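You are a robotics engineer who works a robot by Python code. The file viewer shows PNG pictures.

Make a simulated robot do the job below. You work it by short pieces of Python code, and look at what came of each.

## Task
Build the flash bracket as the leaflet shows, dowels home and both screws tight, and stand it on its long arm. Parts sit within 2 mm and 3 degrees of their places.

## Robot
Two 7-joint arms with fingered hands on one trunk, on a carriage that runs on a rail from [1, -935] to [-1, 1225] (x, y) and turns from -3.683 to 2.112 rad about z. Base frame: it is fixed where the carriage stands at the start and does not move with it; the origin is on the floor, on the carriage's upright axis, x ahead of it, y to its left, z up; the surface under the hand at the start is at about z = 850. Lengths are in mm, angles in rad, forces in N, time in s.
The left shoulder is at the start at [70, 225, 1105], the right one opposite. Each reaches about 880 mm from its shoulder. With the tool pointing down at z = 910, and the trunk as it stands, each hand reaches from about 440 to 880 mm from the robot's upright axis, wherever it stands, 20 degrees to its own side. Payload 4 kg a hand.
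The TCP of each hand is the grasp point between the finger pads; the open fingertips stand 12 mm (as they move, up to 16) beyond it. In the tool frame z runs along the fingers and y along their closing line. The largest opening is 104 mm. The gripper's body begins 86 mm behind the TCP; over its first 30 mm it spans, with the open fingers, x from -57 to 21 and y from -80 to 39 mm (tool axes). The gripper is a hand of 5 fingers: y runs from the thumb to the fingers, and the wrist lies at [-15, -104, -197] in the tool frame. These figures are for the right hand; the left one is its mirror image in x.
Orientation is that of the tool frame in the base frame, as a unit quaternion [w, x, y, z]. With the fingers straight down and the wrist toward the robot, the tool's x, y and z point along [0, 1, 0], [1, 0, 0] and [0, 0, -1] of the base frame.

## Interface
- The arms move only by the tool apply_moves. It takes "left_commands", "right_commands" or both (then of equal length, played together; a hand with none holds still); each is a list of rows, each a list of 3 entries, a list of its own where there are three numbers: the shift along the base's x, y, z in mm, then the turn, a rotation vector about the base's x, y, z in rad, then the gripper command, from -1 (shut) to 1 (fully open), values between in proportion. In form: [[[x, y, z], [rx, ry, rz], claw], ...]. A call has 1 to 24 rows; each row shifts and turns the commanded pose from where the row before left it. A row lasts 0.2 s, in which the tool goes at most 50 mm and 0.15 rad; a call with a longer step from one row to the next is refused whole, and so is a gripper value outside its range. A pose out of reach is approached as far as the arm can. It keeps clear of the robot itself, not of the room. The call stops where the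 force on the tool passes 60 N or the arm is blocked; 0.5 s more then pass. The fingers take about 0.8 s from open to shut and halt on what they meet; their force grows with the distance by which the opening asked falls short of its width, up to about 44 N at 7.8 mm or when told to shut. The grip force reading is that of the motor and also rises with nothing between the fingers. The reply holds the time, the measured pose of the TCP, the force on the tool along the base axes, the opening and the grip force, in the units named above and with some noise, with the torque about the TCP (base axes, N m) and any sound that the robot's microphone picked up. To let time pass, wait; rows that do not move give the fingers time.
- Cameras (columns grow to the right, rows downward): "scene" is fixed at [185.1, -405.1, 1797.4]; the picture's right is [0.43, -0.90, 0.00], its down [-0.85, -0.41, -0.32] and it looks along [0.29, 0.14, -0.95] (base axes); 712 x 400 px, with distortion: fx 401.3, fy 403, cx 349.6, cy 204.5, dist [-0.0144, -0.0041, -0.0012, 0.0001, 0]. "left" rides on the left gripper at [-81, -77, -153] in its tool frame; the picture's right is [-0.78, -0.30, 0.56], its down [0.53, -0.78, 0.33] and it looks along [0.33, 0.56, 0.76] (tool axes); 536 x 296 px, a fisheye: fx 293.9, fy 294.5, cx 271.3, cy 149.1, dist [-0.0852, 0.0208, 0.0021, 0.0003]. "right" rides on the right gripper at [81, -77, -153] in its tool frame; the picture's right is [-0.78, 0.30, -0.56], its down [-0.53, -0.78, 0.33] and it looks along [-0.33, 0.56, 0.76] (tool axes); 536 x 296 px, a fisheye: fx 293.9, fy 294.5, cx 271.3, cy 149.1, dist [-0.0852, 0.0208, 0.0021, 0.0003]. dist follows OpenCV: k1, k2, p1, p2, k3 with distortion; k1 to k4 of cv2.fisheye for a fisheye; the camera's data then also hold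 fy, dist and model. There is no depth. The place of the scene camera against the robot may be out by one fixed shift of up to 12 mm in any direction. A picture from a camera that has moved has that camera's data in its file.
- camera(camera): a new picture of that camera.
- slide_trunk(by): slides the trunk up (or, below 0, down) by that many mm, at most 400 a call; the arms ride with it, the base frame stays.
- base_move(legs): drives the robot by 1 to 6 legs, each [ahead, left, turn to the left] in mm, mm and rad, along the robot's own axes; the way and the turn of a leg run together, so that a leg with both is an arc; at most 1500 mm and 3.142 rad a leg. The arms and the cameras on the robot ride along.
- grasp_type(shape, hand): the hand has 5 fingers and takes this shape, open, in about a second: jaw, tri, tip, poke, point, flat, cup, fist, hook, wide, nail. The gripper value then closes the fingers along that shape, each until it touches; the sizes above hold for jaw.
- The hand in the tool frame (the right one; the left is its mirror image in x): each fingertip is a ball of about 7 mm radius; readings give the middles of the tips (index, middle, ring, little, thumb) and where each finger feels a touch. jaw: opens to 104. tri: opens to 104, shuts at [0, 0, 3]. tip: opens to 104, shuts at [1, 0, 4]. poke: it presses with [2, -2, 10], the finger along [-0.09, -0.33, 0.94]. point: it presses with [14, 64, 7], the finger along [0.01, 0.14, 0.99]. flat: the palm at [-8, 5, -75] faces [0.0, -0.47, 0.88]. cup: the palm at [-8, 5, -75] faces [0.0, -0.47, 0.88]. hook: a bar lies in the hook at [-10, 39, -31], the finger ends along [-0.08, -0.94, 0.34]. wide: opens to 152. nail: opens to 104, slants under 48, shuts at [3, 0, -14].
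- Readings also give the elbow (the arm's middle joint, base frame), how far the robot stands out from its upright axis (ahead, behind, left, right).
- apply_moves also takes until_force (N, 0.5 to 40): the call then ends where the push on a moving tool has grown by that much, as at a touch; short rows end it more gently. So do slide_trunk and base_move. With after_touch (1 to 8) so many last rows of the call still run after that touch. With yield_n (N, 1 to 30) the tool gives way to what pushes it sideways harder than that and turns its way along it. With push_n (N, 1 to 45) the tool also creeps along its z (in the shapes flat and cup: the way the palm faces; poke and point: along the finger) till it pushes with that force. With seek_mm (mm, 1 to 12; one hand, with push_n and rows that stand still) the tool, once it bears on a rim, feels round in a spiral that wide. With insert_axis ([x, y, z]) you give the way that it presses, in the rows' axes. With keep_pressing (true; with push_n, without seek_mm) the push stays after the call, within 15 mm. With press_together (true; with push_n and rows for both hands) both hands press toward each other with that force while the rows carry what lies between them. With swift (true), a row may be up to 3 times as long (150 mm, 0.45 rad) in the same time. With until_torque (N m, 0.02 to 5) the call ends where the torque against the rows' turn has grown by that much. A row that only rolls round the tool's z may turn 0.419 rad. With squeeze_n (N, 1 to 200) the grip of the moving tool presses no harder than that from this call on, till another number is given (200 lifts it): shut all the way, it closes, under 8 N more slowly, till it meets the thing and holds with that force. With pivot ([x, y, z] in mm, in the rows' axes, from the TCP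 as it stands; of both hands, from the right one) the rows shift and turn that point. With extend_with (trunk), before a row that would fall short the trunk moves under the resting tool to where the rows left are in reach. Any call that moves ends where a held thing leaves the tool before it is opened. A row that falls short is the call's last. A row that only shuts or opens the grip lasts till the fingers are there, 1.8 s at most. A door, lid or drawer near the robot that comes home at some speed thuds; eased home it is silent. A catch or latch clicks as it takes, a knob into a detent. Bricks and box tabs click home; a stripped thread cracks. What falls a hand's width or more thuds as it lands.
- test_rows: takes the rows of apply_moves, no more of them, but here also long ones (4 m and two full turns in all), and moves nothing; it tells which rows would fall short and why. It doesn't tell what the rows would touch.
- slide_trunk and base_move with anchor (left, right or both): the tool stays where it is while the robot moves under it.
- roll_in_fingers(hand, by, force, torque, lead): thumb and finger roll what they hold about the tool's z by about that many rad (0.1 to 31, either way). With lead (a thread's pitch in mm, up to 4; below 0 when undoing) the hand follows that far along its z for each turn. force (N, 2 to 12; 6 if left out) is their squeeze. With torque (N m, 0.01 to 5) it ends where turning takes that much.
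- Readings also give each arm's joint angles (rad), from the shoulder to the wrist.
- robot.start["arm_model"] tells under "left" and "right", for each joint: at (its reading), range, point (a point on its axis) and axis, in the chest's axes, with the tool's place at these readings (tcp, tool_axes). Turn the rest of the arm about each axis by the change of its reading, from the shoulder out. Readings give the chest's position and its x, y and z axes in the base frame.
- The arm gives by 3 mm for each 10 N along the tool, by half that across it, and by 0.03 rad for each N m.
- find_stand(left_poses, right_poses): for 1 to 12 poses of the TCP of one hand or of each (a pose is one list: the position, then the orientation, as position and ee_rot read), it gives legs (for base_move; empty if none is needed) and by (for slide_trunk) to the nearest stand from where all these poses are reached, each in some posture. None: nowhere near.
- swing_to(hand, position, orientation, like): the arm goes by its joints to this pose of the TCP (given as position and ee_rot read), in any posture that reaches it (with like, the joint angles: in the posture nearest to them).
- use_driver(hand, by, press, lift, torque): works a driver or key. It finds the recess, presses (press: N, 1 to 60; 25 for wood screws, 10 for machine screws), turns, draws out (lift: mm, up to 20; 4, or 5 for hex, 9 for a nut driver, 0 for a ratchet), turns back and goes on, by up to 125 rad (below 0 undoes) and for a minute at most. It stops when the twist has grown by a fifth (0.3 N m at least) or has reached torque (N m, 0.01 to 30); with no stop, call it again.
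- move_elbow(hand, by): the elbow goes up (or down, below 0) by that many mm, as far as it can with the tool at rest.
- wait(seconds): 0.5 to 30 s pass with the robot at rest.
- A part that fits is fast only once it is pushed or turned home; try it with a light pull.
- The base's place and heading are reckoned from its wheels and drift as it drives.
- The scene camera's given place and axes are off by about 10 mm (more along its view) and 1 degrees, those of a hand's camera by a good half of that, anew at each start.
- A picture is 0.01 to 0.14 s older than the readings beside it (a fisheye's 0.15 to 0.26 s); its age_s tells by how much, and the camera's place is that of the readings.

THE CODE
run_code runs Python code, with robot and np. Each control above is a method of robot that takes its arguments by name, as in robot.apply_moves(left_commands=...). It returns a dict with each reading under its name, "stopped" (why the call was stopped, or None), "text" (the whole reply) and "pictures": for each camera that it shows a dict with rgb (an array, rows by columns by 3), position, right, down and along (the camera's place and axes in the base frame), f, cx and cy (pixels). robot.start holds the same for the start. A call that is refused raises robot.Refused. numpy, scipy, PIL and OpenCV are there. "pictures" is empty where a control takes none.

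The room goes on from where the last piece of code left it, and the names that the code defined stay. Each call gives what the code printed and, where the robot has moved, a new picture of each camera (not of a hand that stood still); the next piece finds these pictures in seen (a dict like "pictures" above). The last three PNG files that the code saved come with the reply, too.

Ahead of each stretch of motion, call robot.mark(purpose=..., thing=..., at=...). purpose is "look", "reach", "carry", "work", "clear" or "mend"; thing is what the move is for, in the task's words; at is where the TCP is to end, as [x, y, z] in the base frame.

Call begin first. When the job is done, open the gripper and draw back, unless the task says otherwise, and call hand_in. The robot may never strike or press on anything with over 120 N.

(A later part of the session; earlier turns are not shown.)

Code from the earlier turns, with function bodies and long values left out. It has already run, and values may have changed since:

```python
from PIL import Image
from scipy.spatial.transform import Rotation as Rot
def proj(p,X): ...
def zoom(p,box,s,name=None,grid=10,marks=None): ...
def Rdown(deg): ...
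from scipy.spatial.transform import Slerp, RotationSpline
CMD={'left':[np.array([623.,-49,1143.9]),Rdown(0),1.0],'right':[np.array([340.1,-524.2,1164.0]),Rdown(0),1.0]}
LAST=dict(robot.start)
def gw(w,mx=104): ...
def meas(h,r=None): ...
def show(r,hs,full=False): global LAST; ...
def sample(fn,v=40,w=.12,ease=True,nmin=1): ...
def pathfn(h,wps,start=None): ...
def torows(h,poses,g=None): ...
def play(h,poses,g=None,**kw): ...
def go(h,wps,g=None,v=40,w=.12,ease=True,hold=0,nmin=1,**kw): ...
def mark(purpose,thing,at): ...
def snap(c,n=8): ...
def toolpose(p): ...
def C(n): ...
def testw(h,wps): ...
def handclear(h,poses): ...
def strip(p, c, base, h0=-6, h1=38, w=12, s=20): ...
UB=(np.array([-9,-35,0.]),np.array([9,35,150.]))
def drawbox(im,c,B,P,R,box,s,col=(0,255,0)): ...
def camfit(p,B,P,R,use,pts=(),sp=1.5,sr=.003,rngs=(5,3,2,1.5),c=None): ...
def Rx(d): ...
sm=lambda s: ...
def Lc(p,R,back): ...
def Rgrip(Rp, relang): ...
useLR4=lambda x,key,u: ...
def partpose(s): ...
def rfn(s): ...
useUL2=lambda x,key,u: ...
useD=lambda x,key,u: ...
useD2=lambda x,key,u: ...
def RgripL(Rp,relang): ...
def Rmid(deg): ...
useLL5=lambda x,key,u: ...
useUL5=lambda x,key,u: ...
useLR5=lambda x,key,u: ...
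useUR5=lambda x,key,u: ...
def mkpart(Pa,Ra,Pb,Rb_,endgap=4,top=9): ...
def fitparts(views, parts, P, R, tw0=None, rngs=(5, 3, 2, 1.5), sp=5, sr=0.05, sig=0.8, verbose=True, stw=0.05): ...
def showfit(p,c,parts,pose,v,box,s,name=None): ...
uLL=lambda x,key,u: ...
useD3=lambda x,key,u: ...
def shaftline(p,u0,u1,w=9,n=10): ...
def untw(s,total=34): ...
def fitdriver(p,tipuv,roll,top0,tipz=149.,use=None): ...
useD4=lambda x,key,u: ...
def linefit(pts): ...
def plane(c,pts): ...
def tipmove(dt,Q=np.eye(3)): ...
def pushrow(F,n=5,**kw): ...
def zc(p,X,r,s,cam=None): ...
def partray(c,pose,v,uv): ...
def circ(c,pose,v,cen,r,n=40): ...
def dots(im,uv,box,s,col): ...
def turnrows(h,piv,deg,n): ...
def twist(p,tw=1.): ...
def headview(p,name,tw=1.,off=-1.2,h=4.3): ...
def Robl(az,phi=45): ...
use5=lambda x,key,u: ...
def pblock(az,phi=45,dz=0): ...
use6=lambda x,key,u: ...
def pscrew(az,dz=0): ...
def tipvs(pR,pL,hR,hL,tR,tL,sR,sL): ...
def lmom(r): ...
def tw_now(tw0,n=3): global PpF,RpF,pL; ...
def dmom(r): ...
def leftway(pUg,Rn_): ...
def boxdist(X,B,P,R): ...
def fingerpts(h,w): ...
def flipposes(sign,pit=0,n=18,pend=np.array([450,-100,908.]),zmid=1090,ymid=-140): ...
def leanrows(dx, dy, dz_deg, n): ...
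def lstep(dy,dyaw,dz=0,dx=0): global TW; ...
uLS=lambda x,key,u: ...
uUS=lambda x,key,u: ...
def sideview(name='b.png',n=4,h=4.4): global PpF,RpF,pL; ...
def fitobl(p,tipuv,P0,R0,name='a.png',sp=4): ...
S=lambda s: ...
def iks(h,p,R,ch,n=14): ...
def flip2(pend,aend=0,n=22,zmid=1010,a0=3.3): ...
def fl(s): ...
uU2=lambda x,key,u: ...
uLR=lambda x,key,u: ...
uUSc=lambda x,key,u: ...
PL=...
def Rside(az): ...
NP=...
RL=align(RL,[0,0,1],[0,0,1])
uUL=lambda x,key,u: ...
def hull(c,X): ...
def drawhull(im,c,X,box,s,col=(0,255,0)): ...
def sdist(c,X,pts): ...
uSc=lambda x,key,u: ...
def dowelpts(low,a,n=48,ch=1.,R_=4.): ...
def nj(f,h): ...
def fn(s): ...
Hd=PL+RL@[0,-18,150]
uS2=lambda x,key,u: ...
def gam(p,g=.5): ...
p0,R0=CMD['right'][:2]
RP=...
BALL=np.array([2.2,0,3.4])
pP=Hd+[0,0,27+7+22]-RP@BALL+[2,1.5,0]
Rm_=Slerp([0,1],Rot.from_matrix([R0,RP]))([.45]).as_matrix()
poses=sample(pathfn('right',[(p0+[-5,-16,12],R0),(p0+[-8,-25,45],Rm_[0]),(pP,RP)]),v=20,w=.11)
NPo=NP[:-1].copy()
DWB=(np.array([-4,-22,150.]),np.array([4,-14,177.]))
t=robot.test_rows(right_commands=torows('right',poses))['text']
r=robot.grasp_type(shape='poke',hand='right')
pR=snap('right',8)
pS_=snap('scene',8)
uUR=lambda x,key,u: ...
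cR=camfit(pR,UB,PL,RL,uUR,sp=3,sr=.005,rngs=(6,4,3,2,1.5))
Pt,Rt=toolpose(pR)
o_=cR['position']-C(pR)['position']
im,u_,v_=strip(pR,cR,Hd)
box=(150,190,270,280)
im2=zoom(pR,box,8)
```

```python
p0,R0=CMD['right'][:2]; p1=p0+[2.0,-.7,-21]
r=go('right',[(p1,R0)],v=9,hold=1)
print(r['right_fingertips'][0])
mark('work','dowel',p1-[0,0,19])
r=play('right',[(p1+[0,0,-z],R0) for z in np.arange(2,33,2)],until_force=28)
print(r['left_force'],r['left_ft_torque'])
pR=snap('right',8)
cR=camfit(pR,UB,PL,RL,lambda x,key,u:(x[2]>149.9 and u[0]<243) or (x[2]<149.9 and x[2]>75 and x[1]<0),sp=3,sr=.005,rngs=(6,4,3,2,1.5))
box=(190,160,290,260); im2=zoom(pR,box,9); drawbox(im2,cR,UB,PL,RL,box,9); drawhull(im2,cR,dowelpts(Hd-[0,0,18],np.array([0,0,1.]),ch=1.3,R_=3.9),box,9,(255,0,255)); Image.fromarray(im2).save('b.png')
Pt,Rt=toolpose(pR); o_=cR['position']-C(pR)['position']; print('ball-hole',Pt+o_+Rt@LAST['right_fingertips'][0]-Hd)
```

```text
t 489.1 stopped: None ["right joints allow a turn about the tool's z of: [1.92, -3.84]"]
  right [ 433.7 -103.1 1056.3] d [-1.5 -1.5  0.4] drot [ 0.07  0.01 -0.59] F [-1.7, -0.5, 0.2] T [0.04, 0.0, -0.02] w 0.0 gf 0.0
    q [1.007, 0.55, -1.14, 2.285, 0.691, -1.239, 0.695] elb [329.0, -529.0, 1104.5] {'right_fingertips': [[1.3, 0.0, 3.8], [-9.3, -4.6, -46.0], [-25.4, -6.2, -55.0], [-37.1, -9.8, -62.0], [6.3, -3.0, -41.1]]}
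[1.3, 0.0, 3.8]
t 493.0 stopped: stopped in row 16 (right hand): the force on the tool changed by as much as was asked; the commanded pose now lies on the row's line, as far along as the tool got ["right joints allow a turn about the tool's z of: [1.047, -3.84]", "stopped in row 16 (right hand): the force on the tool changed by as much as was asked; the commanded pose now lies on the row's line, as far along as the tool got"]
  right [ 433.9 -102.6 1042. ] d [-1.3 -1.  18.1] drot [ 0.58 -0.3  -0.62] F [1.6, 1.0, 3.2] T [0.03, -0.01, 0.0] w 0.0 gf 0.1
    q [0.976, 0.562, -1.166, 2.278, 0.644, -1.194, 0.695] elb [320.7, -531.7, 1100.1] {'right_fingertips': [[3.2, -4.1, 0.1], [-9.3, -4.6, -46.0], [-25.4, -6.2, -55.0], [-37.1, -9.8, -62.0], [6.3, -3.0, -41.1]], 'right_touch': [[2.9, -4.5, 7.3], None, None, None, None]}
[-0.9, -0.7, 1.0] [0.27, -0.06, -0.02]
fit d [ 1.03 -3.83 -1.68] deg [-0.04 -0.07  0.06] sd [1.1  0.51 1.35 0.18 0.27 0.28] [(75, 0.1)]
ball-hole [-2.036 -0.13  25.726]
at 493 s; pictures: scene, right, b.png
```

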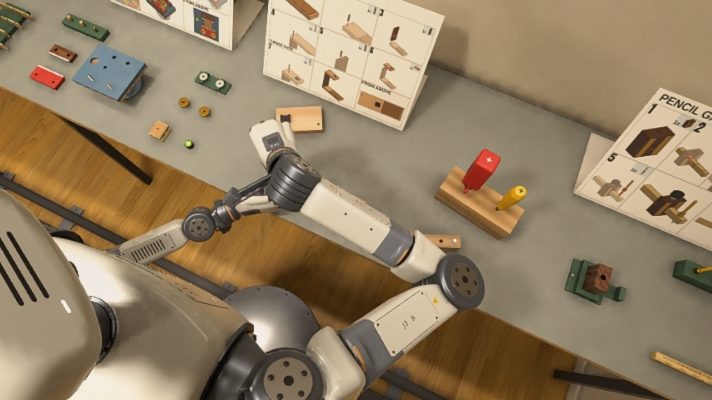

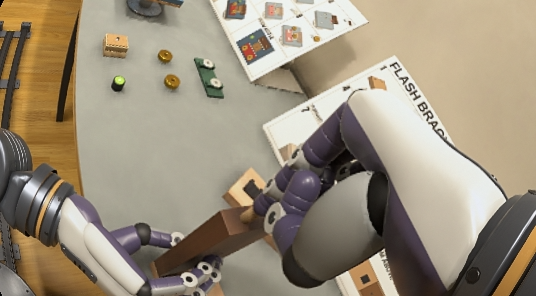

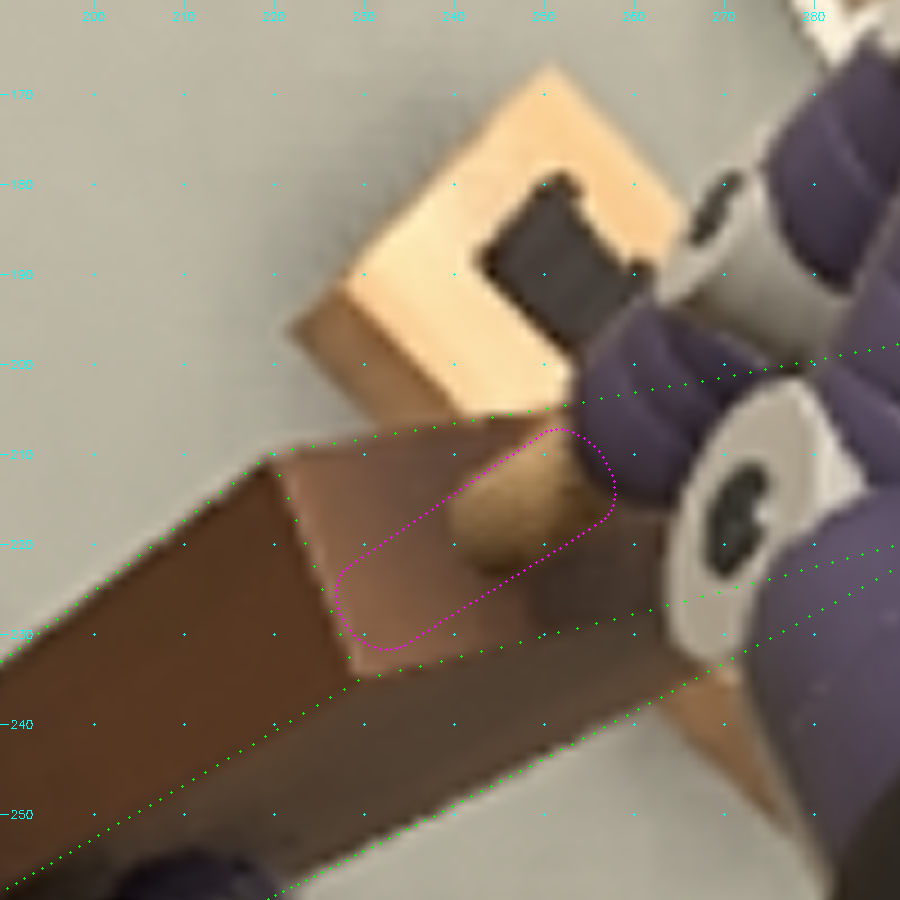

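```python
CMD['right'][0][2]=meas('right')[0][2]-1.2
p0,R0=CMD['right'][:2]; R1=Rdown(50)@Rx(-19.5); print(R1.T.round(2))
B0=np.array(LAST['right_fingertips'][0]); B1=np.array([1.8,-.6,3.2])
b=p0+R0@B0+[1.6,0,2.0]
r=play('right',[(p0+[0,0,4],R0),((p0+[0,0,4]+b-R1@B1)/2,Rdown(50)@Rx(-17.5)),(b-R1@B1,R1),(b-R1@B1,R1),(b-R1@B1,R1)])
pR=snap('right',8)
cR=camfit(pR,UB,PL,RL,lambda x,key,u:(x[2]>149.9 and u[0]<243) or (x[2]<149.9 and x[2]>75 and x[1]<0),sp=3,sr=.005,rngs=(6,4,3,2,1.5))
box=(200,170,290,250); im2=zoom(pR,box,11); drawbox(im2,cR,UB,PL,RL,box,11); drawhull(im2,cR,dowelpts(Hd-[0,0,12],np.array([0,0,1.]),ch=1.3,R_=3.9),box,11,(255,0,255)); Image.fromarray(im2).save('b.png')
Pt,Rt=toolpose(pR); o_=cR['position']-C(pR)['position']; print('ball-hole',Pt+o_+Rt@LAST['right_fingertips'][0]-Hd)
```

```text
[[-0.77  0.64  0.  ]
 [ 0.61  0.72  0.33]
 [ 0.21  0.26 -0.94]]
t 494.6 stopped: None ["right joints allow a turn about the tool's z of: [1.047, -4.014]"]
  right [ 431.  -105.9 1043.3] d [-1.9 -1.8 -1.6] drot [ 0.18  0.2  -0.17] F [0.2, 0.6, -0.1] T [0.0, 0.02, 0.04] w 0.0 gf 0.2
    q [0.929, 0.604, -1.155, 2.318, 0.581, -1.129, 0.7] elb [307.3, -544.1, 1094.6] {'right_mean force': [-0.23, 0.13, 0.11], 'right_fingertips': [[2.0, -1.5, 1.4], [-9.3, -4.6, -46.0], [-25.4, -6.2, -55.0], [-37.1, -9.8, -62.0], [6.3, -3.0, -41.1]]}
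fit d [ 2.09 -2.63 -2.09] deg [-0.13 -0.08  0.02] sd [1.25 0.59 1.4  0.19 0.26 0.28] [(70, 0.09)]
ball-hole [-4.218 -3.209 26.721]
at 495 s; pictures: scene, right, b.png
```

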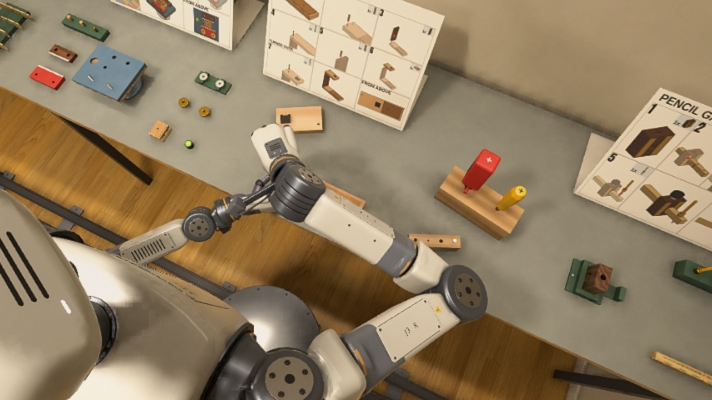

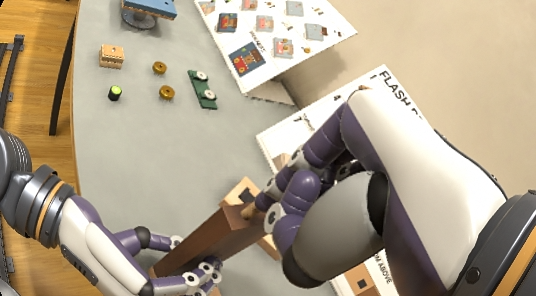

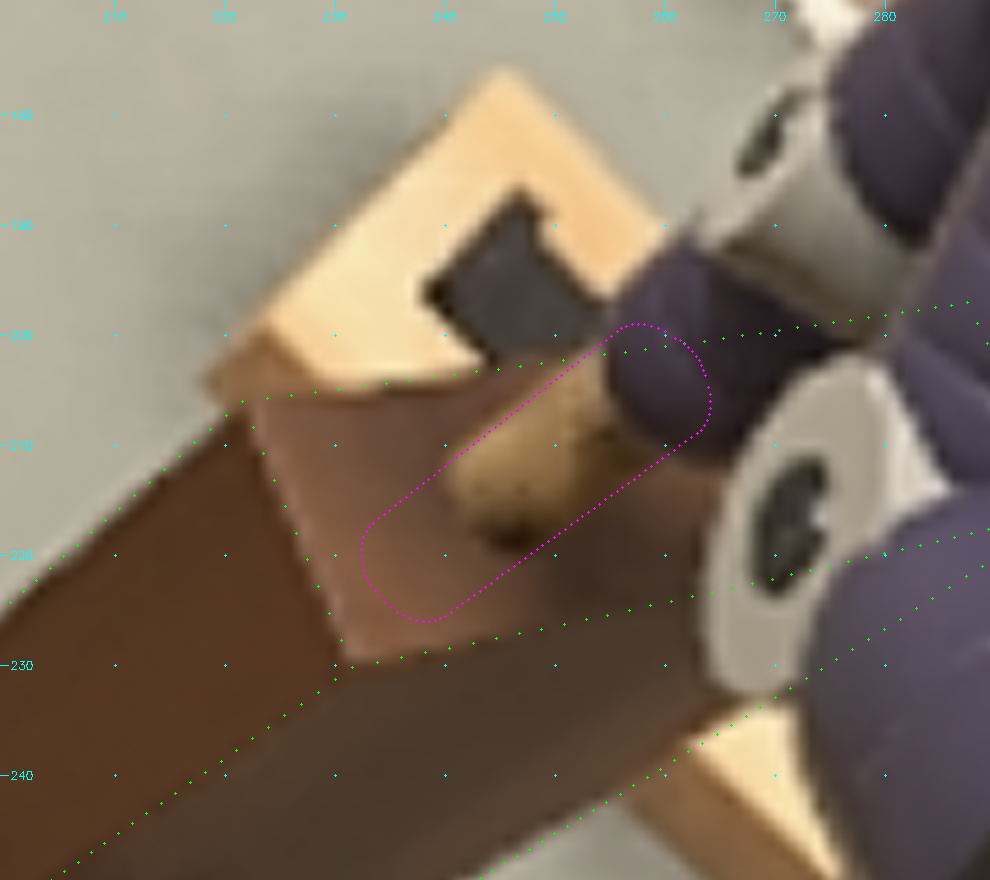

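```python
p0,R0=CMD['right'][:2]
r=play('right',[(p0+[2,1.6,0],R0),(p0+[3.2,2.6,-.5],R0),(p0+[3.2,2.6,-2],R0)])
r=robot.apply_moves(right_commands=[[[0,0,0],[0,0,0],1]]*8,push_n=30,insert_axis=[0,0,-1],keep_pressing=True); show(r,['right']); print(r['left_force'],r['left_ft_torque'])
pR=snap('right',8)
cR=camfit(pR,UB,PL,RL,lambda x,key,u:(x[2]>149.9 and u[0]<243) or (x[2]<149.9 and x[2]>75 and x[1]<0),sp=3,sr=.005,rngs=(6,4,3,2,1.5))
box=(200,170,290,250); im2=zoom(pR,box,11); drawbox(im2,cR,UB,PL,RL,box,11); drawhull(im2,cR,dowelpts(Hd-[0,0,18],np.array([0,0,1.]),ch=1.3,R_=3.9),box,11,(255,0,255)); Image.fromarray(im2).save('b.png')
Pt,Rt=toolpose(pR); o_=cR['position']-C(pR)['position']; print('ball-hole',Pt+o_+Rt@LAST['right_fingertips'][0]-Hd)
```

```text
t 495.4 stopped: None ["right joints allow a turn about the tool's z of: [1.047, -4.014]"]
  right [ 433.6 -102.5 1043.7] d [-2.5 -1.   0.8] drot [ 0.2   0.2  -0.21] F [-0.4, -0.7, 1.4] T [-0.02, -0.02, -0.02] w 0.0 gf 0.0
    q [0.93, 0.593, -1.157, 2.302, 0.579, -1.124, 0.695] elb [308.2, -537.2, 1091.4] {'right_fingertips': [[1.2, 0.1, 3.0], [-9.3, -4.6, -46.0], [-25.4, -6.2, -55.0], [-37.1, -9.8, -62.0], [6.3, -3.0, -41.1]], 'right_touch': [[1.8, -1.8, 7.5], None, None, None, None]}
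t 497.6 stopped: None ["right joints allow a turn about the tool's z of: [1.222, -4.014]"]
  right [ 434.9 -100.7 1025.1] d [ -1.2   0.8 -17.8] drot [ 1.53 -1.55 -0.04] F [3.1, 0.4, 29.8] T [0.18, -0.18, 0.02] w 0.0 gf 0.1
    q [0.867, 0.607, -1.175, 2.29, 0.496, -1.056, 0.682] elb [294.7, -540.9, 1077.3] {'right_mean force': [1.61, 0.16, 16.27], 'right_still pressing with': 30, 'right_fingertips': [[2.3, 4.4, 4.0], [-9.3, -4.6, -46.0], [-25.4, -6.2, -55.0], [-37.1, -9.8, -62.0], [6.3, -3.0, -41.1]], 'right_touch': [[-1.0, 5.7, 8.5], None, None, None, None]}
[2.0, -0.3, -0.5] [0.23, 0.04, -0.03]
fit d [ 0.25 -0.93 -0.2 ] deg [0.01 0.01 0.01] sd [2.08 1.17 2.06 0.28 0.28 0.29] [(15, 0.12)]
ball-hole [5.785 3.889 5.584]
at 498 s; pictures: scene, right, b.png
```

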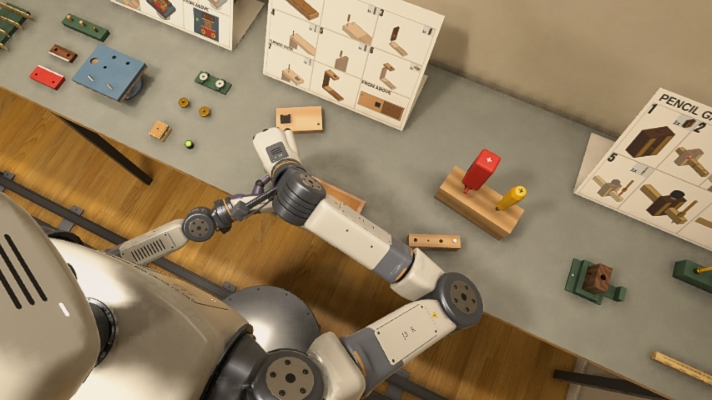

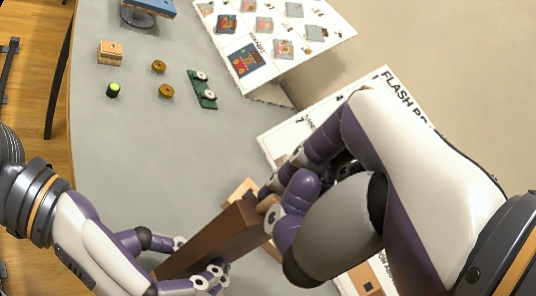

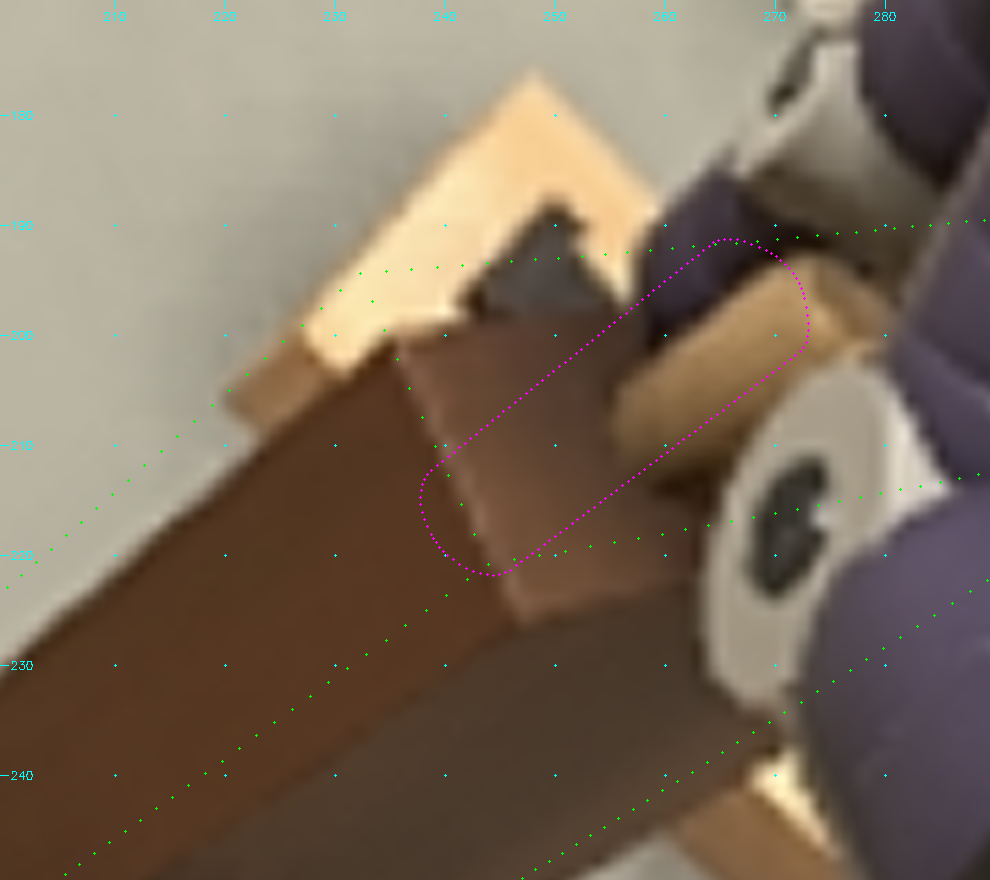

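```python
mark('mend','dowel',Hd+[0,0,32])
# the commanded pose lies about 9 mm below the loaded one
CMD['right'][0][2]=meas('right')[0][2]-9.0
p0,R0=CMD['right'][:2]
r=play('right',[(p0+[0,0,z],R0) for z in(5,11,19,27,32,34,34)])
pm,Rm=meas('right'); print(pm-CMD['right'][0])
pR=snap('right',8)
uTop=lambda x,key,u:(x[2]>149.9 and u[0]<240) or (x[2]<149.9 and x[2]>75 and x[1]<0)
cR=camfit(pR,UB,PL,RL,uTop,sp=3,sr=.005,rngs=(9,6,4,3,2,1.5))
box=(200,170,290,250); im2=zoom(pR,box,11); drawbox(im2,cR,UB,PL,RL,box,11); drawhull(im2,cR,dowelpts(Hd-[0,0,12],np.array([0,0,1.]),ch=1.3,R_=3.9),box,11,(255,0,255)); Image.fromarray(im2).save('b.png')
Pt,Rt=toolpose(pR); o_=cR['position']-C(pR)['position']; print('ball-hole',Pt+o_+Rt@LAST['right_fingertips'][0]-Hd, proj(cR,Pt+o_+Rt@LAST['right_fingertips'][0]))
im,u_,v_=strip(pR,cR,Hd); Image.fromarray(im).save('a.png')
```

```text
t 499.5 stopped: None ["right joints allow a turn about the tool's z of: [1.047, -4.014]"]
  right [ 433.2 -103.1 1042.1] d [-2.9 -1.6 -8. ] drot [ 0.2   0.2  -0.21] F [-3.5, -1.6, 2.6] T [0.0, 0.03, -0.01] w 0.0 gf 0.1
    q [0.922, 0.593, -1.148, 2.306, 0.583, -1.129, 0.688] elb [306.6, -544.1, 1088.7] {'right_fingertips': [[3.6, -4.5, 2.3], [-9.3, -4.6, -46.0], [-25.4, -6.2, -55.0], [-37.1, -9.8, -62.0], [6.0, -4.2, -41.1]], 'right_touch': [[2.3, -1.1, 9.3], None, None, None, None]}
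[-2.901 -1.606 -8.   ]
fit d [ 2.9  -1.68  0.13] deg [-0.35 -0.13  0.01] sd [1.39 0.6  1.51 0.21 0.27 0.28] [(66, 0.15)]
ball-hole [-5.287 -4.121 20.439] [[262.583 206.039]]
at 500 s; pictures: scene, right, b.png, a.png
```

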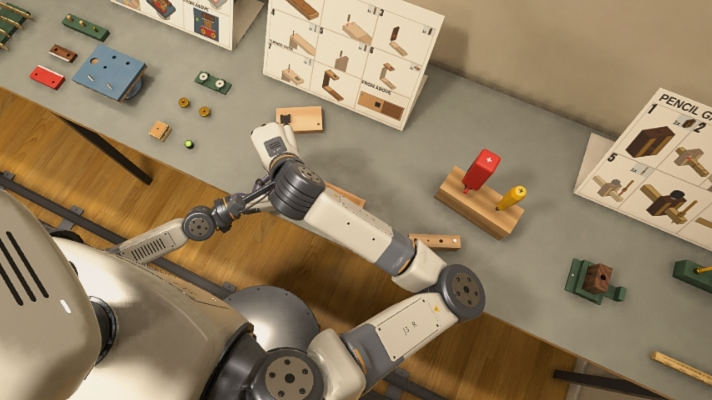

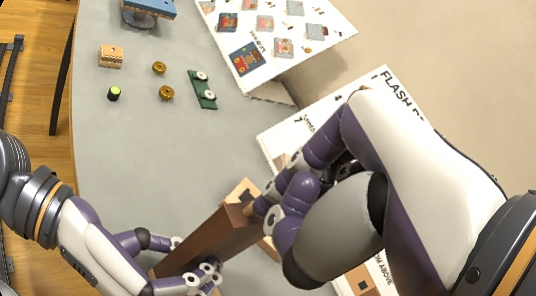

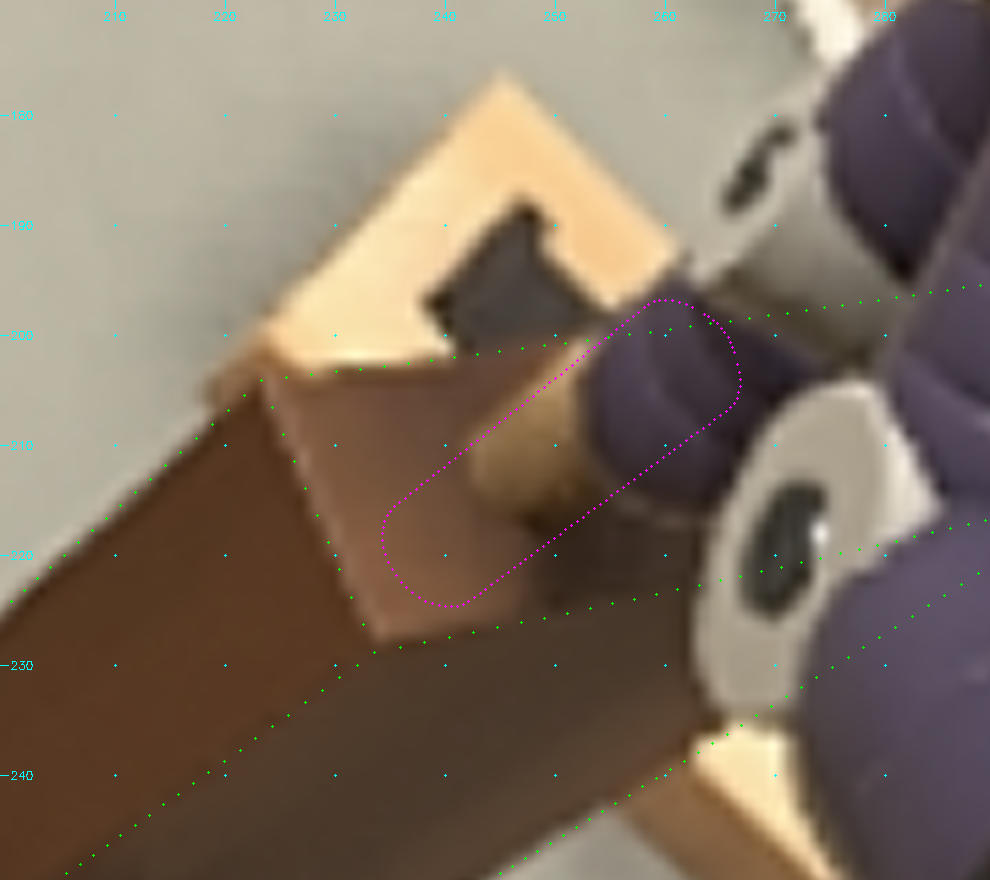

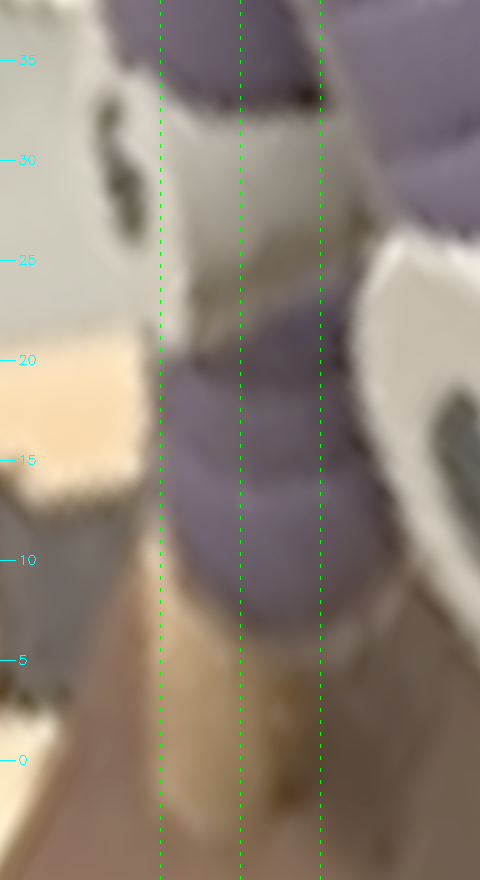

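```python
CMD['right'][0][2]=meas('right')[0][2]-.5
p0,R0=CMD['right'][:2]
RF=Rdown(50)@Rx(-28.1); PALM=np.array([-8,5,-75.]); print(RF@[0,-.47,.88])
pF=Hd+[4.5,-.5,17+22]-RF@PALM; print(pF)
pu=np.array([p0[0]+8,p0[1]+8,1068.])
print(handclear('right',[(pF-[0,0,35],RF)])); testw('right',[(pu,RF),(pF,RF),(pF-[0,0,45],RF)])
r=go('right',[(p0+[0,0,10],None),(pu,RF)],v=12,w=.06)
r=robot.grasp_type(shape='flat',hand='right'); CMD['right'][2]=1.0; show(r,['right'])
r=go('right',[(pF,RF)],v=25,hold=1)
n_=np.array([0,-.47,.88]); print([round(float((np.array(t)-PALM)@n_),1) for t in r['right_fingertips']])
pR=snap('right',6); zoom(pR,(200,60,536,296),3.5,'a.png',grid=20); pL=snap('left',4); zoom(pL,(60,150,300,296),4.5,'b.png',grid=20);
```

```text
[-0.    -0.    -0.998]
[448.349 -71.982 988.085]
31
every row is in reach
right fingertips at the last pose, as now bent (base frame): [[443.0, -74.0, 940.0], [437.0, -99.0, 983.0], [445.0, -114.0, 989.0], [451.0, -126.0, 994.0], [428.0, -87.0, 978.0]]
t 501.0 stopped: None ["right joints allow a turn about the tool's z of: [1.222, -4.189]"]
  right [ 442.8  -95.3 1069.5] d [-1.3 -1.8  1.5] drot [ 0.07  0.52 -0.16] F [-0.5, 0.5, -0.3] T [-0.04, -0.03, 0.01] w 0.0 gf 0.1
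    q [0.878, 0.606, -1.105, 2.328, 0.487, -1.03, 0.703] elb [300.9, -544.4, 1081.8] {'right_fingertips': [[2.0, 0.8, 2.8], [-9.3, -4.6, -46.0], [-25.4, -6.2, -55.0], [-37.1, -9.8, -62.0], [6.7, -2.6, -41.0]]}
t 501.9 stopped: None []
  right [ 442.8  -95.  1069.4] d [-1.3 -1.5  1.4] drot [ 0.07  0.52 -0.16] F [0.3, 0.2, 0.2] T [0.01, 0.02, 0.01] w 0.0 gf 0.0
    q [0.878, 0.606, -1.105, 2.328, 0.487, -1.03, 0.703] elb [300.9, -544.4, 1081.8] {'right_fingertips': [[10.7, 92.3, -20.4], [-11.6, 99.6, -12.8], [-32.0, 90.0, -16.5], [-56.7, 68.0, -28.9], [44.0, 54.4, -47.0]]}
t 503.6 stopped: None ["right joints allow a turn about the tool's z of: [1.396, -0.873]"]
  right [445.3 -74.5 987.4] d [-3.  -2.5 -0.7] drot [ 0.07  0.52 -0.16] F [-0.3, -0.3, -0.6] T [-0.02, -0.04, 0.01] w 0.0 gf 0.0
    q [0.716, 0.557, -1.192, 2.194, 0.272, -0.878, 0.689] elb [270.0, -530.7, 1039.3] {'right_fingertips': [[10.5, 91.5, -19.1], [-11.4, 106.0, -18.9], [-32.8, 97.3, -23.9], [-55.1, 74.7, -36.0], [40.3, 56.8, -47.3]]}
[8.5, 1.9, 1.6, 1.6, 0.0]
at 504 s; pictures: scene, right, a.png, b.png
```

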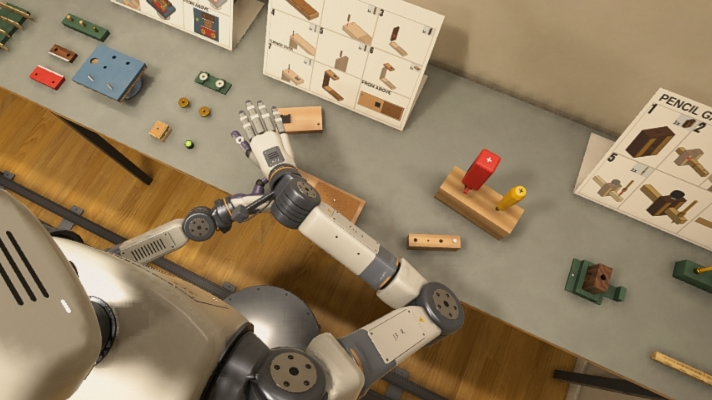

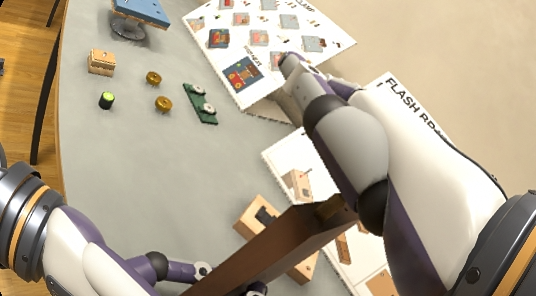

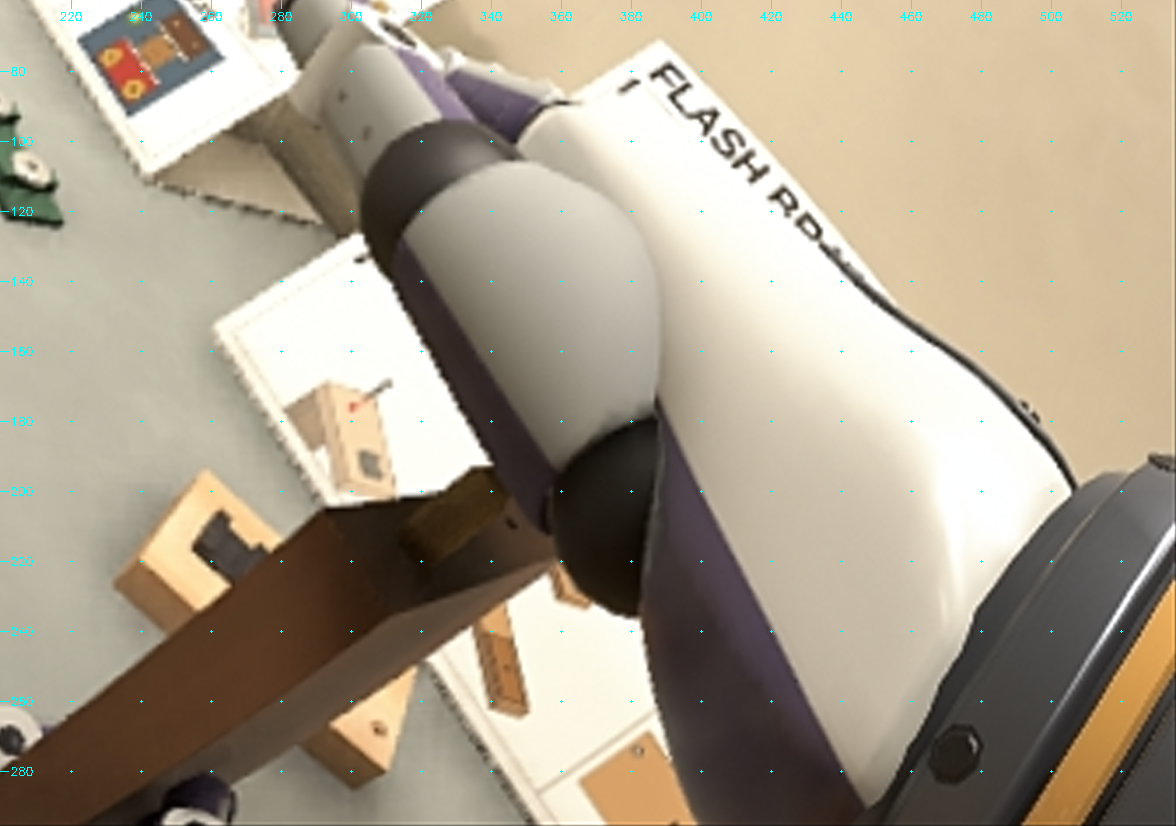

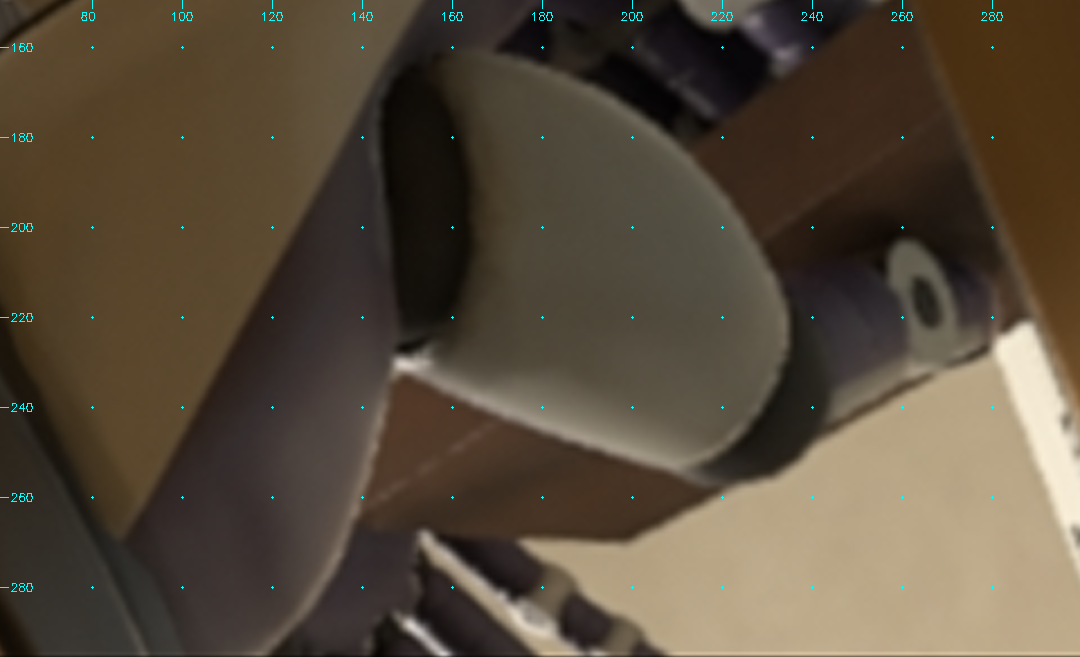

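```python
uTop=lambda x,key,u:(x[2]>149.9 and (u[0]<318 or (x[0]>0 and u[0]<352))) or (x[2]<149.9 and x[2]>75 and x[1]<0)
gR=gam(pR,.6); cR=camfit(gR,UB,PL,RL,uTop,sp=3,sr=.005,rngs=(9,6,4,3,2,1.5))
box=(280,180,370,250); im2=zoom(gR,box,11); drawbox(im2,cR,UB,PL,RL,box,11); drawhull(im2,cR,dowelpts(Hd-[0,0,13],np.array([0,0,1.]),ch=1.3,R_=3.9),box,11,(255,0,255)); Image.fromarray(im2).save('b.png')
Pt,Rt=toolpose(pR); o_=cR['position']-C(pR)['position']; print('palm-hole',Pt+o_+Rt@PALM-Hd)
p0,R0=CMD['right'][:2]
mark('work','dowel',p0-[0,0,27])
r=play('right',[(p0+[0,0,-z],R0) for z in(4,8,12,15,18,20,22,24,26,28,30)],until_force=4)
pR=snap('right',6); zoom(gam(pR,.6),(280,160,400,260),8,'a.png');
```

```text
fit d [ 4.36 -2.74 -0.76] deg [-0.09  0.04  0.27] sd [0.89 0.41 0.52 0.15 0.27 0.22] [(101, 0.14)]
palm-hole [-1.573  0.487 39.903]
t 506.3 stopped: None ["right joints allow a turn about the tool's z of: [1.396, -0.873]"]
  right [446.2 -73.8 958.7] d [-2.1 -1.8  0.6] drot [-0.02  0.67 -0.1 ] F [1.2, 0.6, 1.9] T [-0.12, 0.13, 0.03] w 0.0 gf 0.0
    q [0.658, 0.557, -1.208, 2.145, 0.216, -0.812, 0.681] elb [258.6, -530.0, 1028.2] {'right_fingertips': [[11.2, 92.8, -20.2], [-11.4, 106.0, -18.9], [-32.8, 97.3, -23.9], [-55.1, 74.7, -36.0], [40.3, 56.8, -47.3]]}
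at 506 s; pictures: scene, right, b.png, a.png
```

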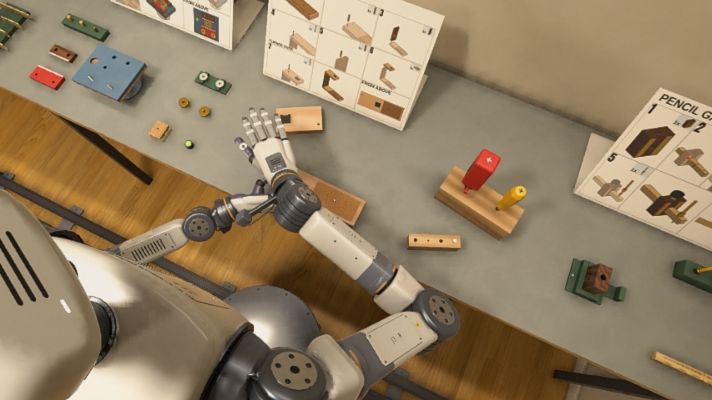

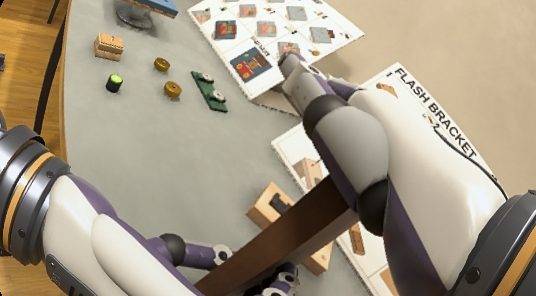

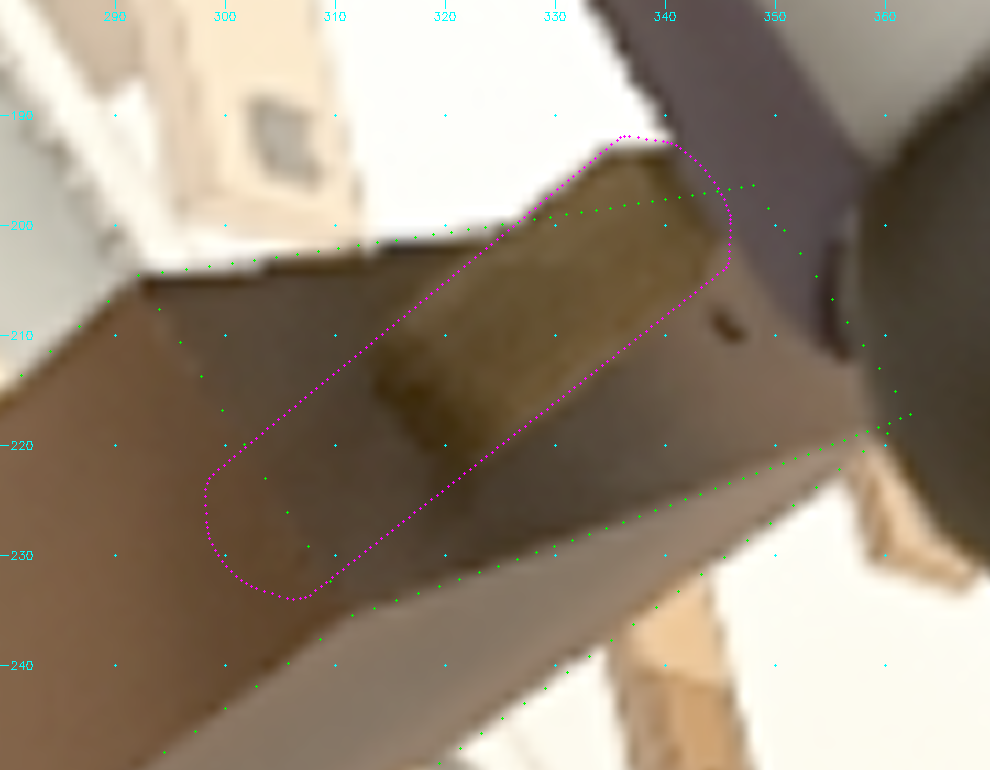

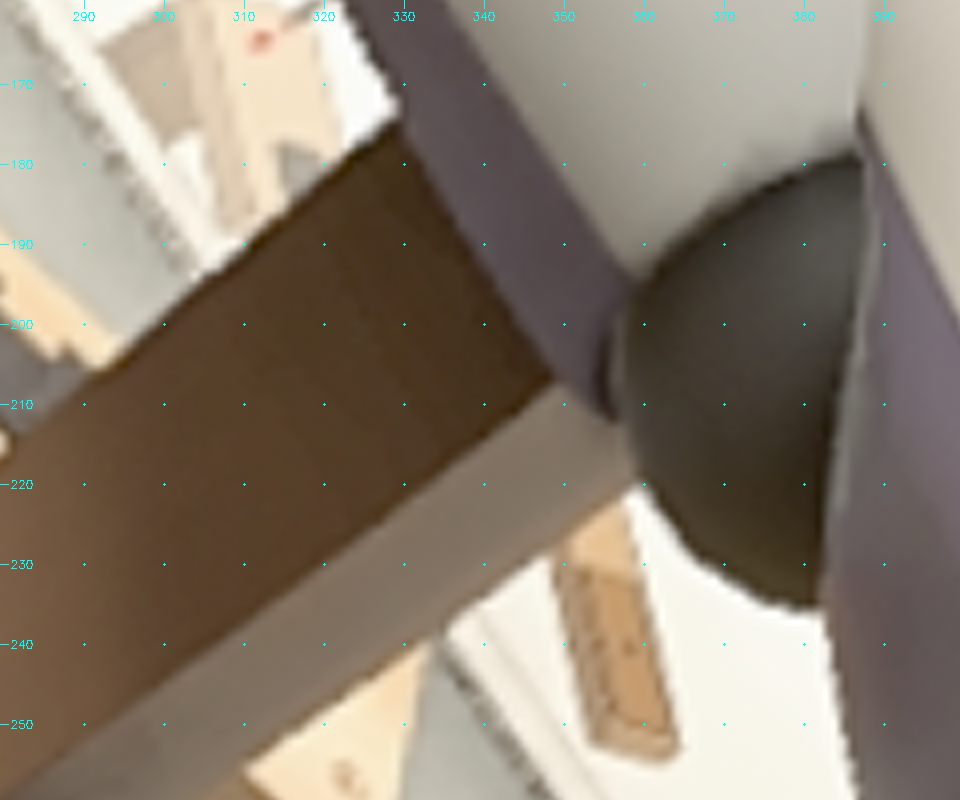

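```python
def contact(r,h='right',z=None):
    F=np.array(r[h+'_force']); T=np.array(r[h+'_ft_torque'])*1000; p=np.array(r[h+'_position'])
    r0=np.cross(F,T)/(F@F); return p+r0+F*((z-p[2]-r0[2])/F[2])
for F,n in[(22,3),(42,8)]:
    r=robot.apply_moves(right_commands=[[[0,0,0],[0,0,0],1]]*n,push_n=F,insert_axis=[0,0,-1],keep_pressing=True); show(r,['right']); print(r['left_force'],r['left_ft_torque'])
    pm,Rm=meas('right'); print('palm',pm+Rm@PALM,'contact',contact(r,z=1031))
    if abs(r['right_force'][0])>.5*F or abs(r['right_force'][1])>.5*F: break
```

```text
t 507.4 stopped: None ["right joints allow a turn about the tool's z of: [1.396, -2.793]"]
  right [445.6 -74.4 956.2] d [-2.7 -2.4 -1.9] drot [-0.25  0.45  0.08] F [1.6, -0.7, 20.3] T [-0.51, 0.41, 0.12] w 0.0 gf 0.0
    q [0.656, 0.557, -1.21, 2.136, 0.216, -0.805, 0.674] elb [258.7, -531.4, 1027.7] {'right_mean force': [1.88, -0.28, 14.18], 'right_still pressing with': 22, 'right_fingertips': [[11.2, 92.8, -20.2], [-11.4, 106.0, -18.9], [-32.8, 97.3, -23.9], [-55.1, 74.7, -36.0], [40.3, 56.8, -47.3]]}
[1.6, 0.2, 1.1] [0.15, -0.06, 0.0]
palm [ 432.441 -102.949 1024.945] contact [ 431.188 -102.356 1031.   ]
t 509.6 stopped: None ["right joints allow a turn about the tool's z of: [1.396, -2.793]"]
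  right [442.9 -72.1 953.5] d [-5.4 -0.1 -4.6] drot [0.01 1.16 0.37] F [0.6, -1.5, 42.2] T [-0.81, 1.14, 0.03] w 0.0 gf 0.1
    q [0.654, 0.555, -1.213, 2.129, 0.229, -0.796, 0.674] elb [258.5, -529.8, 1027.9] {'right_mean force': [1.54, -2.08, 37.6], 'right_still pressing with': 42, 'right_fingertips': [[10.8, 93.1, -21.4], [-11.4, 106.0, -18.9], [-32.8, 97.3, -23.9], [-55.1, 74.7, -36.0], [40.3, 56.8, -47.3]], 'right_touch': [None, None, None, None, [14.9, -1.9, -74.0]]}
[0.7, 2.8, 0.4] [0.07, -0.07, -0.03]
palm [ 430.732 -101.02  1022.272] contact [ 417.006  -94.042 1031.   ]
at 510 s; pictures: scene, right
```

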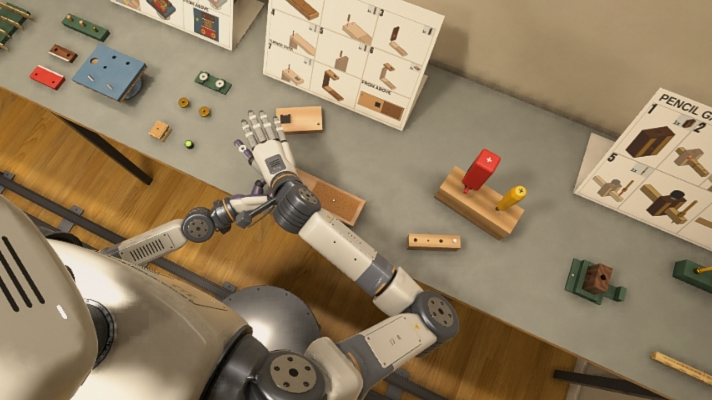

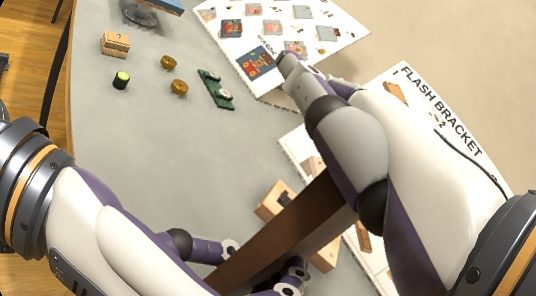

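```python
p0,R0=CMD['right'][:2]
mark('clear','dowel',p0+[0,0,30])
r=play('right',[(p0+[0,0,z],R0) for z in(6,14,24,34,41,44,44)])
pm,Rm=meas('right'); CMD['right'][0][2]=pm[2]+.3; print(pm-CMD['right'][0])
pR=snap('right',10); gR=gam(pR,.6)
uTop=lambda x,key,u:(x[2]>149.9 and (u[0]<312 or (x[0]>0 and u[0]<350))) or (x[2]<149.9 and x[2]>75 and x[1]<0)
cR=camfit(gR,UB,PL,RL,uTop,sp=3,sr=.005,rngs=(9,6,4,3,2,1.5))
box=(280,180,370,250); im2=zoom(gR,box,11); drawbox(im2,cR,UB,PL,RL,box,11); drawhull(im2,cR,dowelpts(Hd-[0,0,18],np.array([0,0,1.]),ch=1.3,R_=3.9),box,11,(255,0,255)); Image.fromarray(im2).save('b.png')
```

```text
t 511.5 stopped: None ["right joints allow a turn about the tool's z of: [1.396, -0.873]"]
  right [446.  -74.8 974.7] d [ -2.3  -2.8 -27.4] drot [ 0.1   0.27 -0.2 ] F [-0.6, 0.6, 0.2] T [-0.03, -0.01, -0.03] w 0.0 gf 0.0
    q [0.672, 0.553, -1.185, 2.173, 0.244, -0.848, 0.667] elb [261.6, -530.0, 1030.5] {'right_fingertips': [[10.9, 92.1, -18.9], [-11.4, 106.0, -18.9], [-32.8, 97.3, -23.9], [-55.1, 74.7, -36.0], [40.3, 56.8, -47.3]]}
[-2.349 -2.818 -0.3  ]
fit d [ 3.56 -2.44 -0.85] deg [-0.13 -0.    0.08] sd [0.89 0.39 0.52 0.13 0.27 0.28] [(81, 0.11)]
at 512 s; pictures: scene, right, b.png
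```

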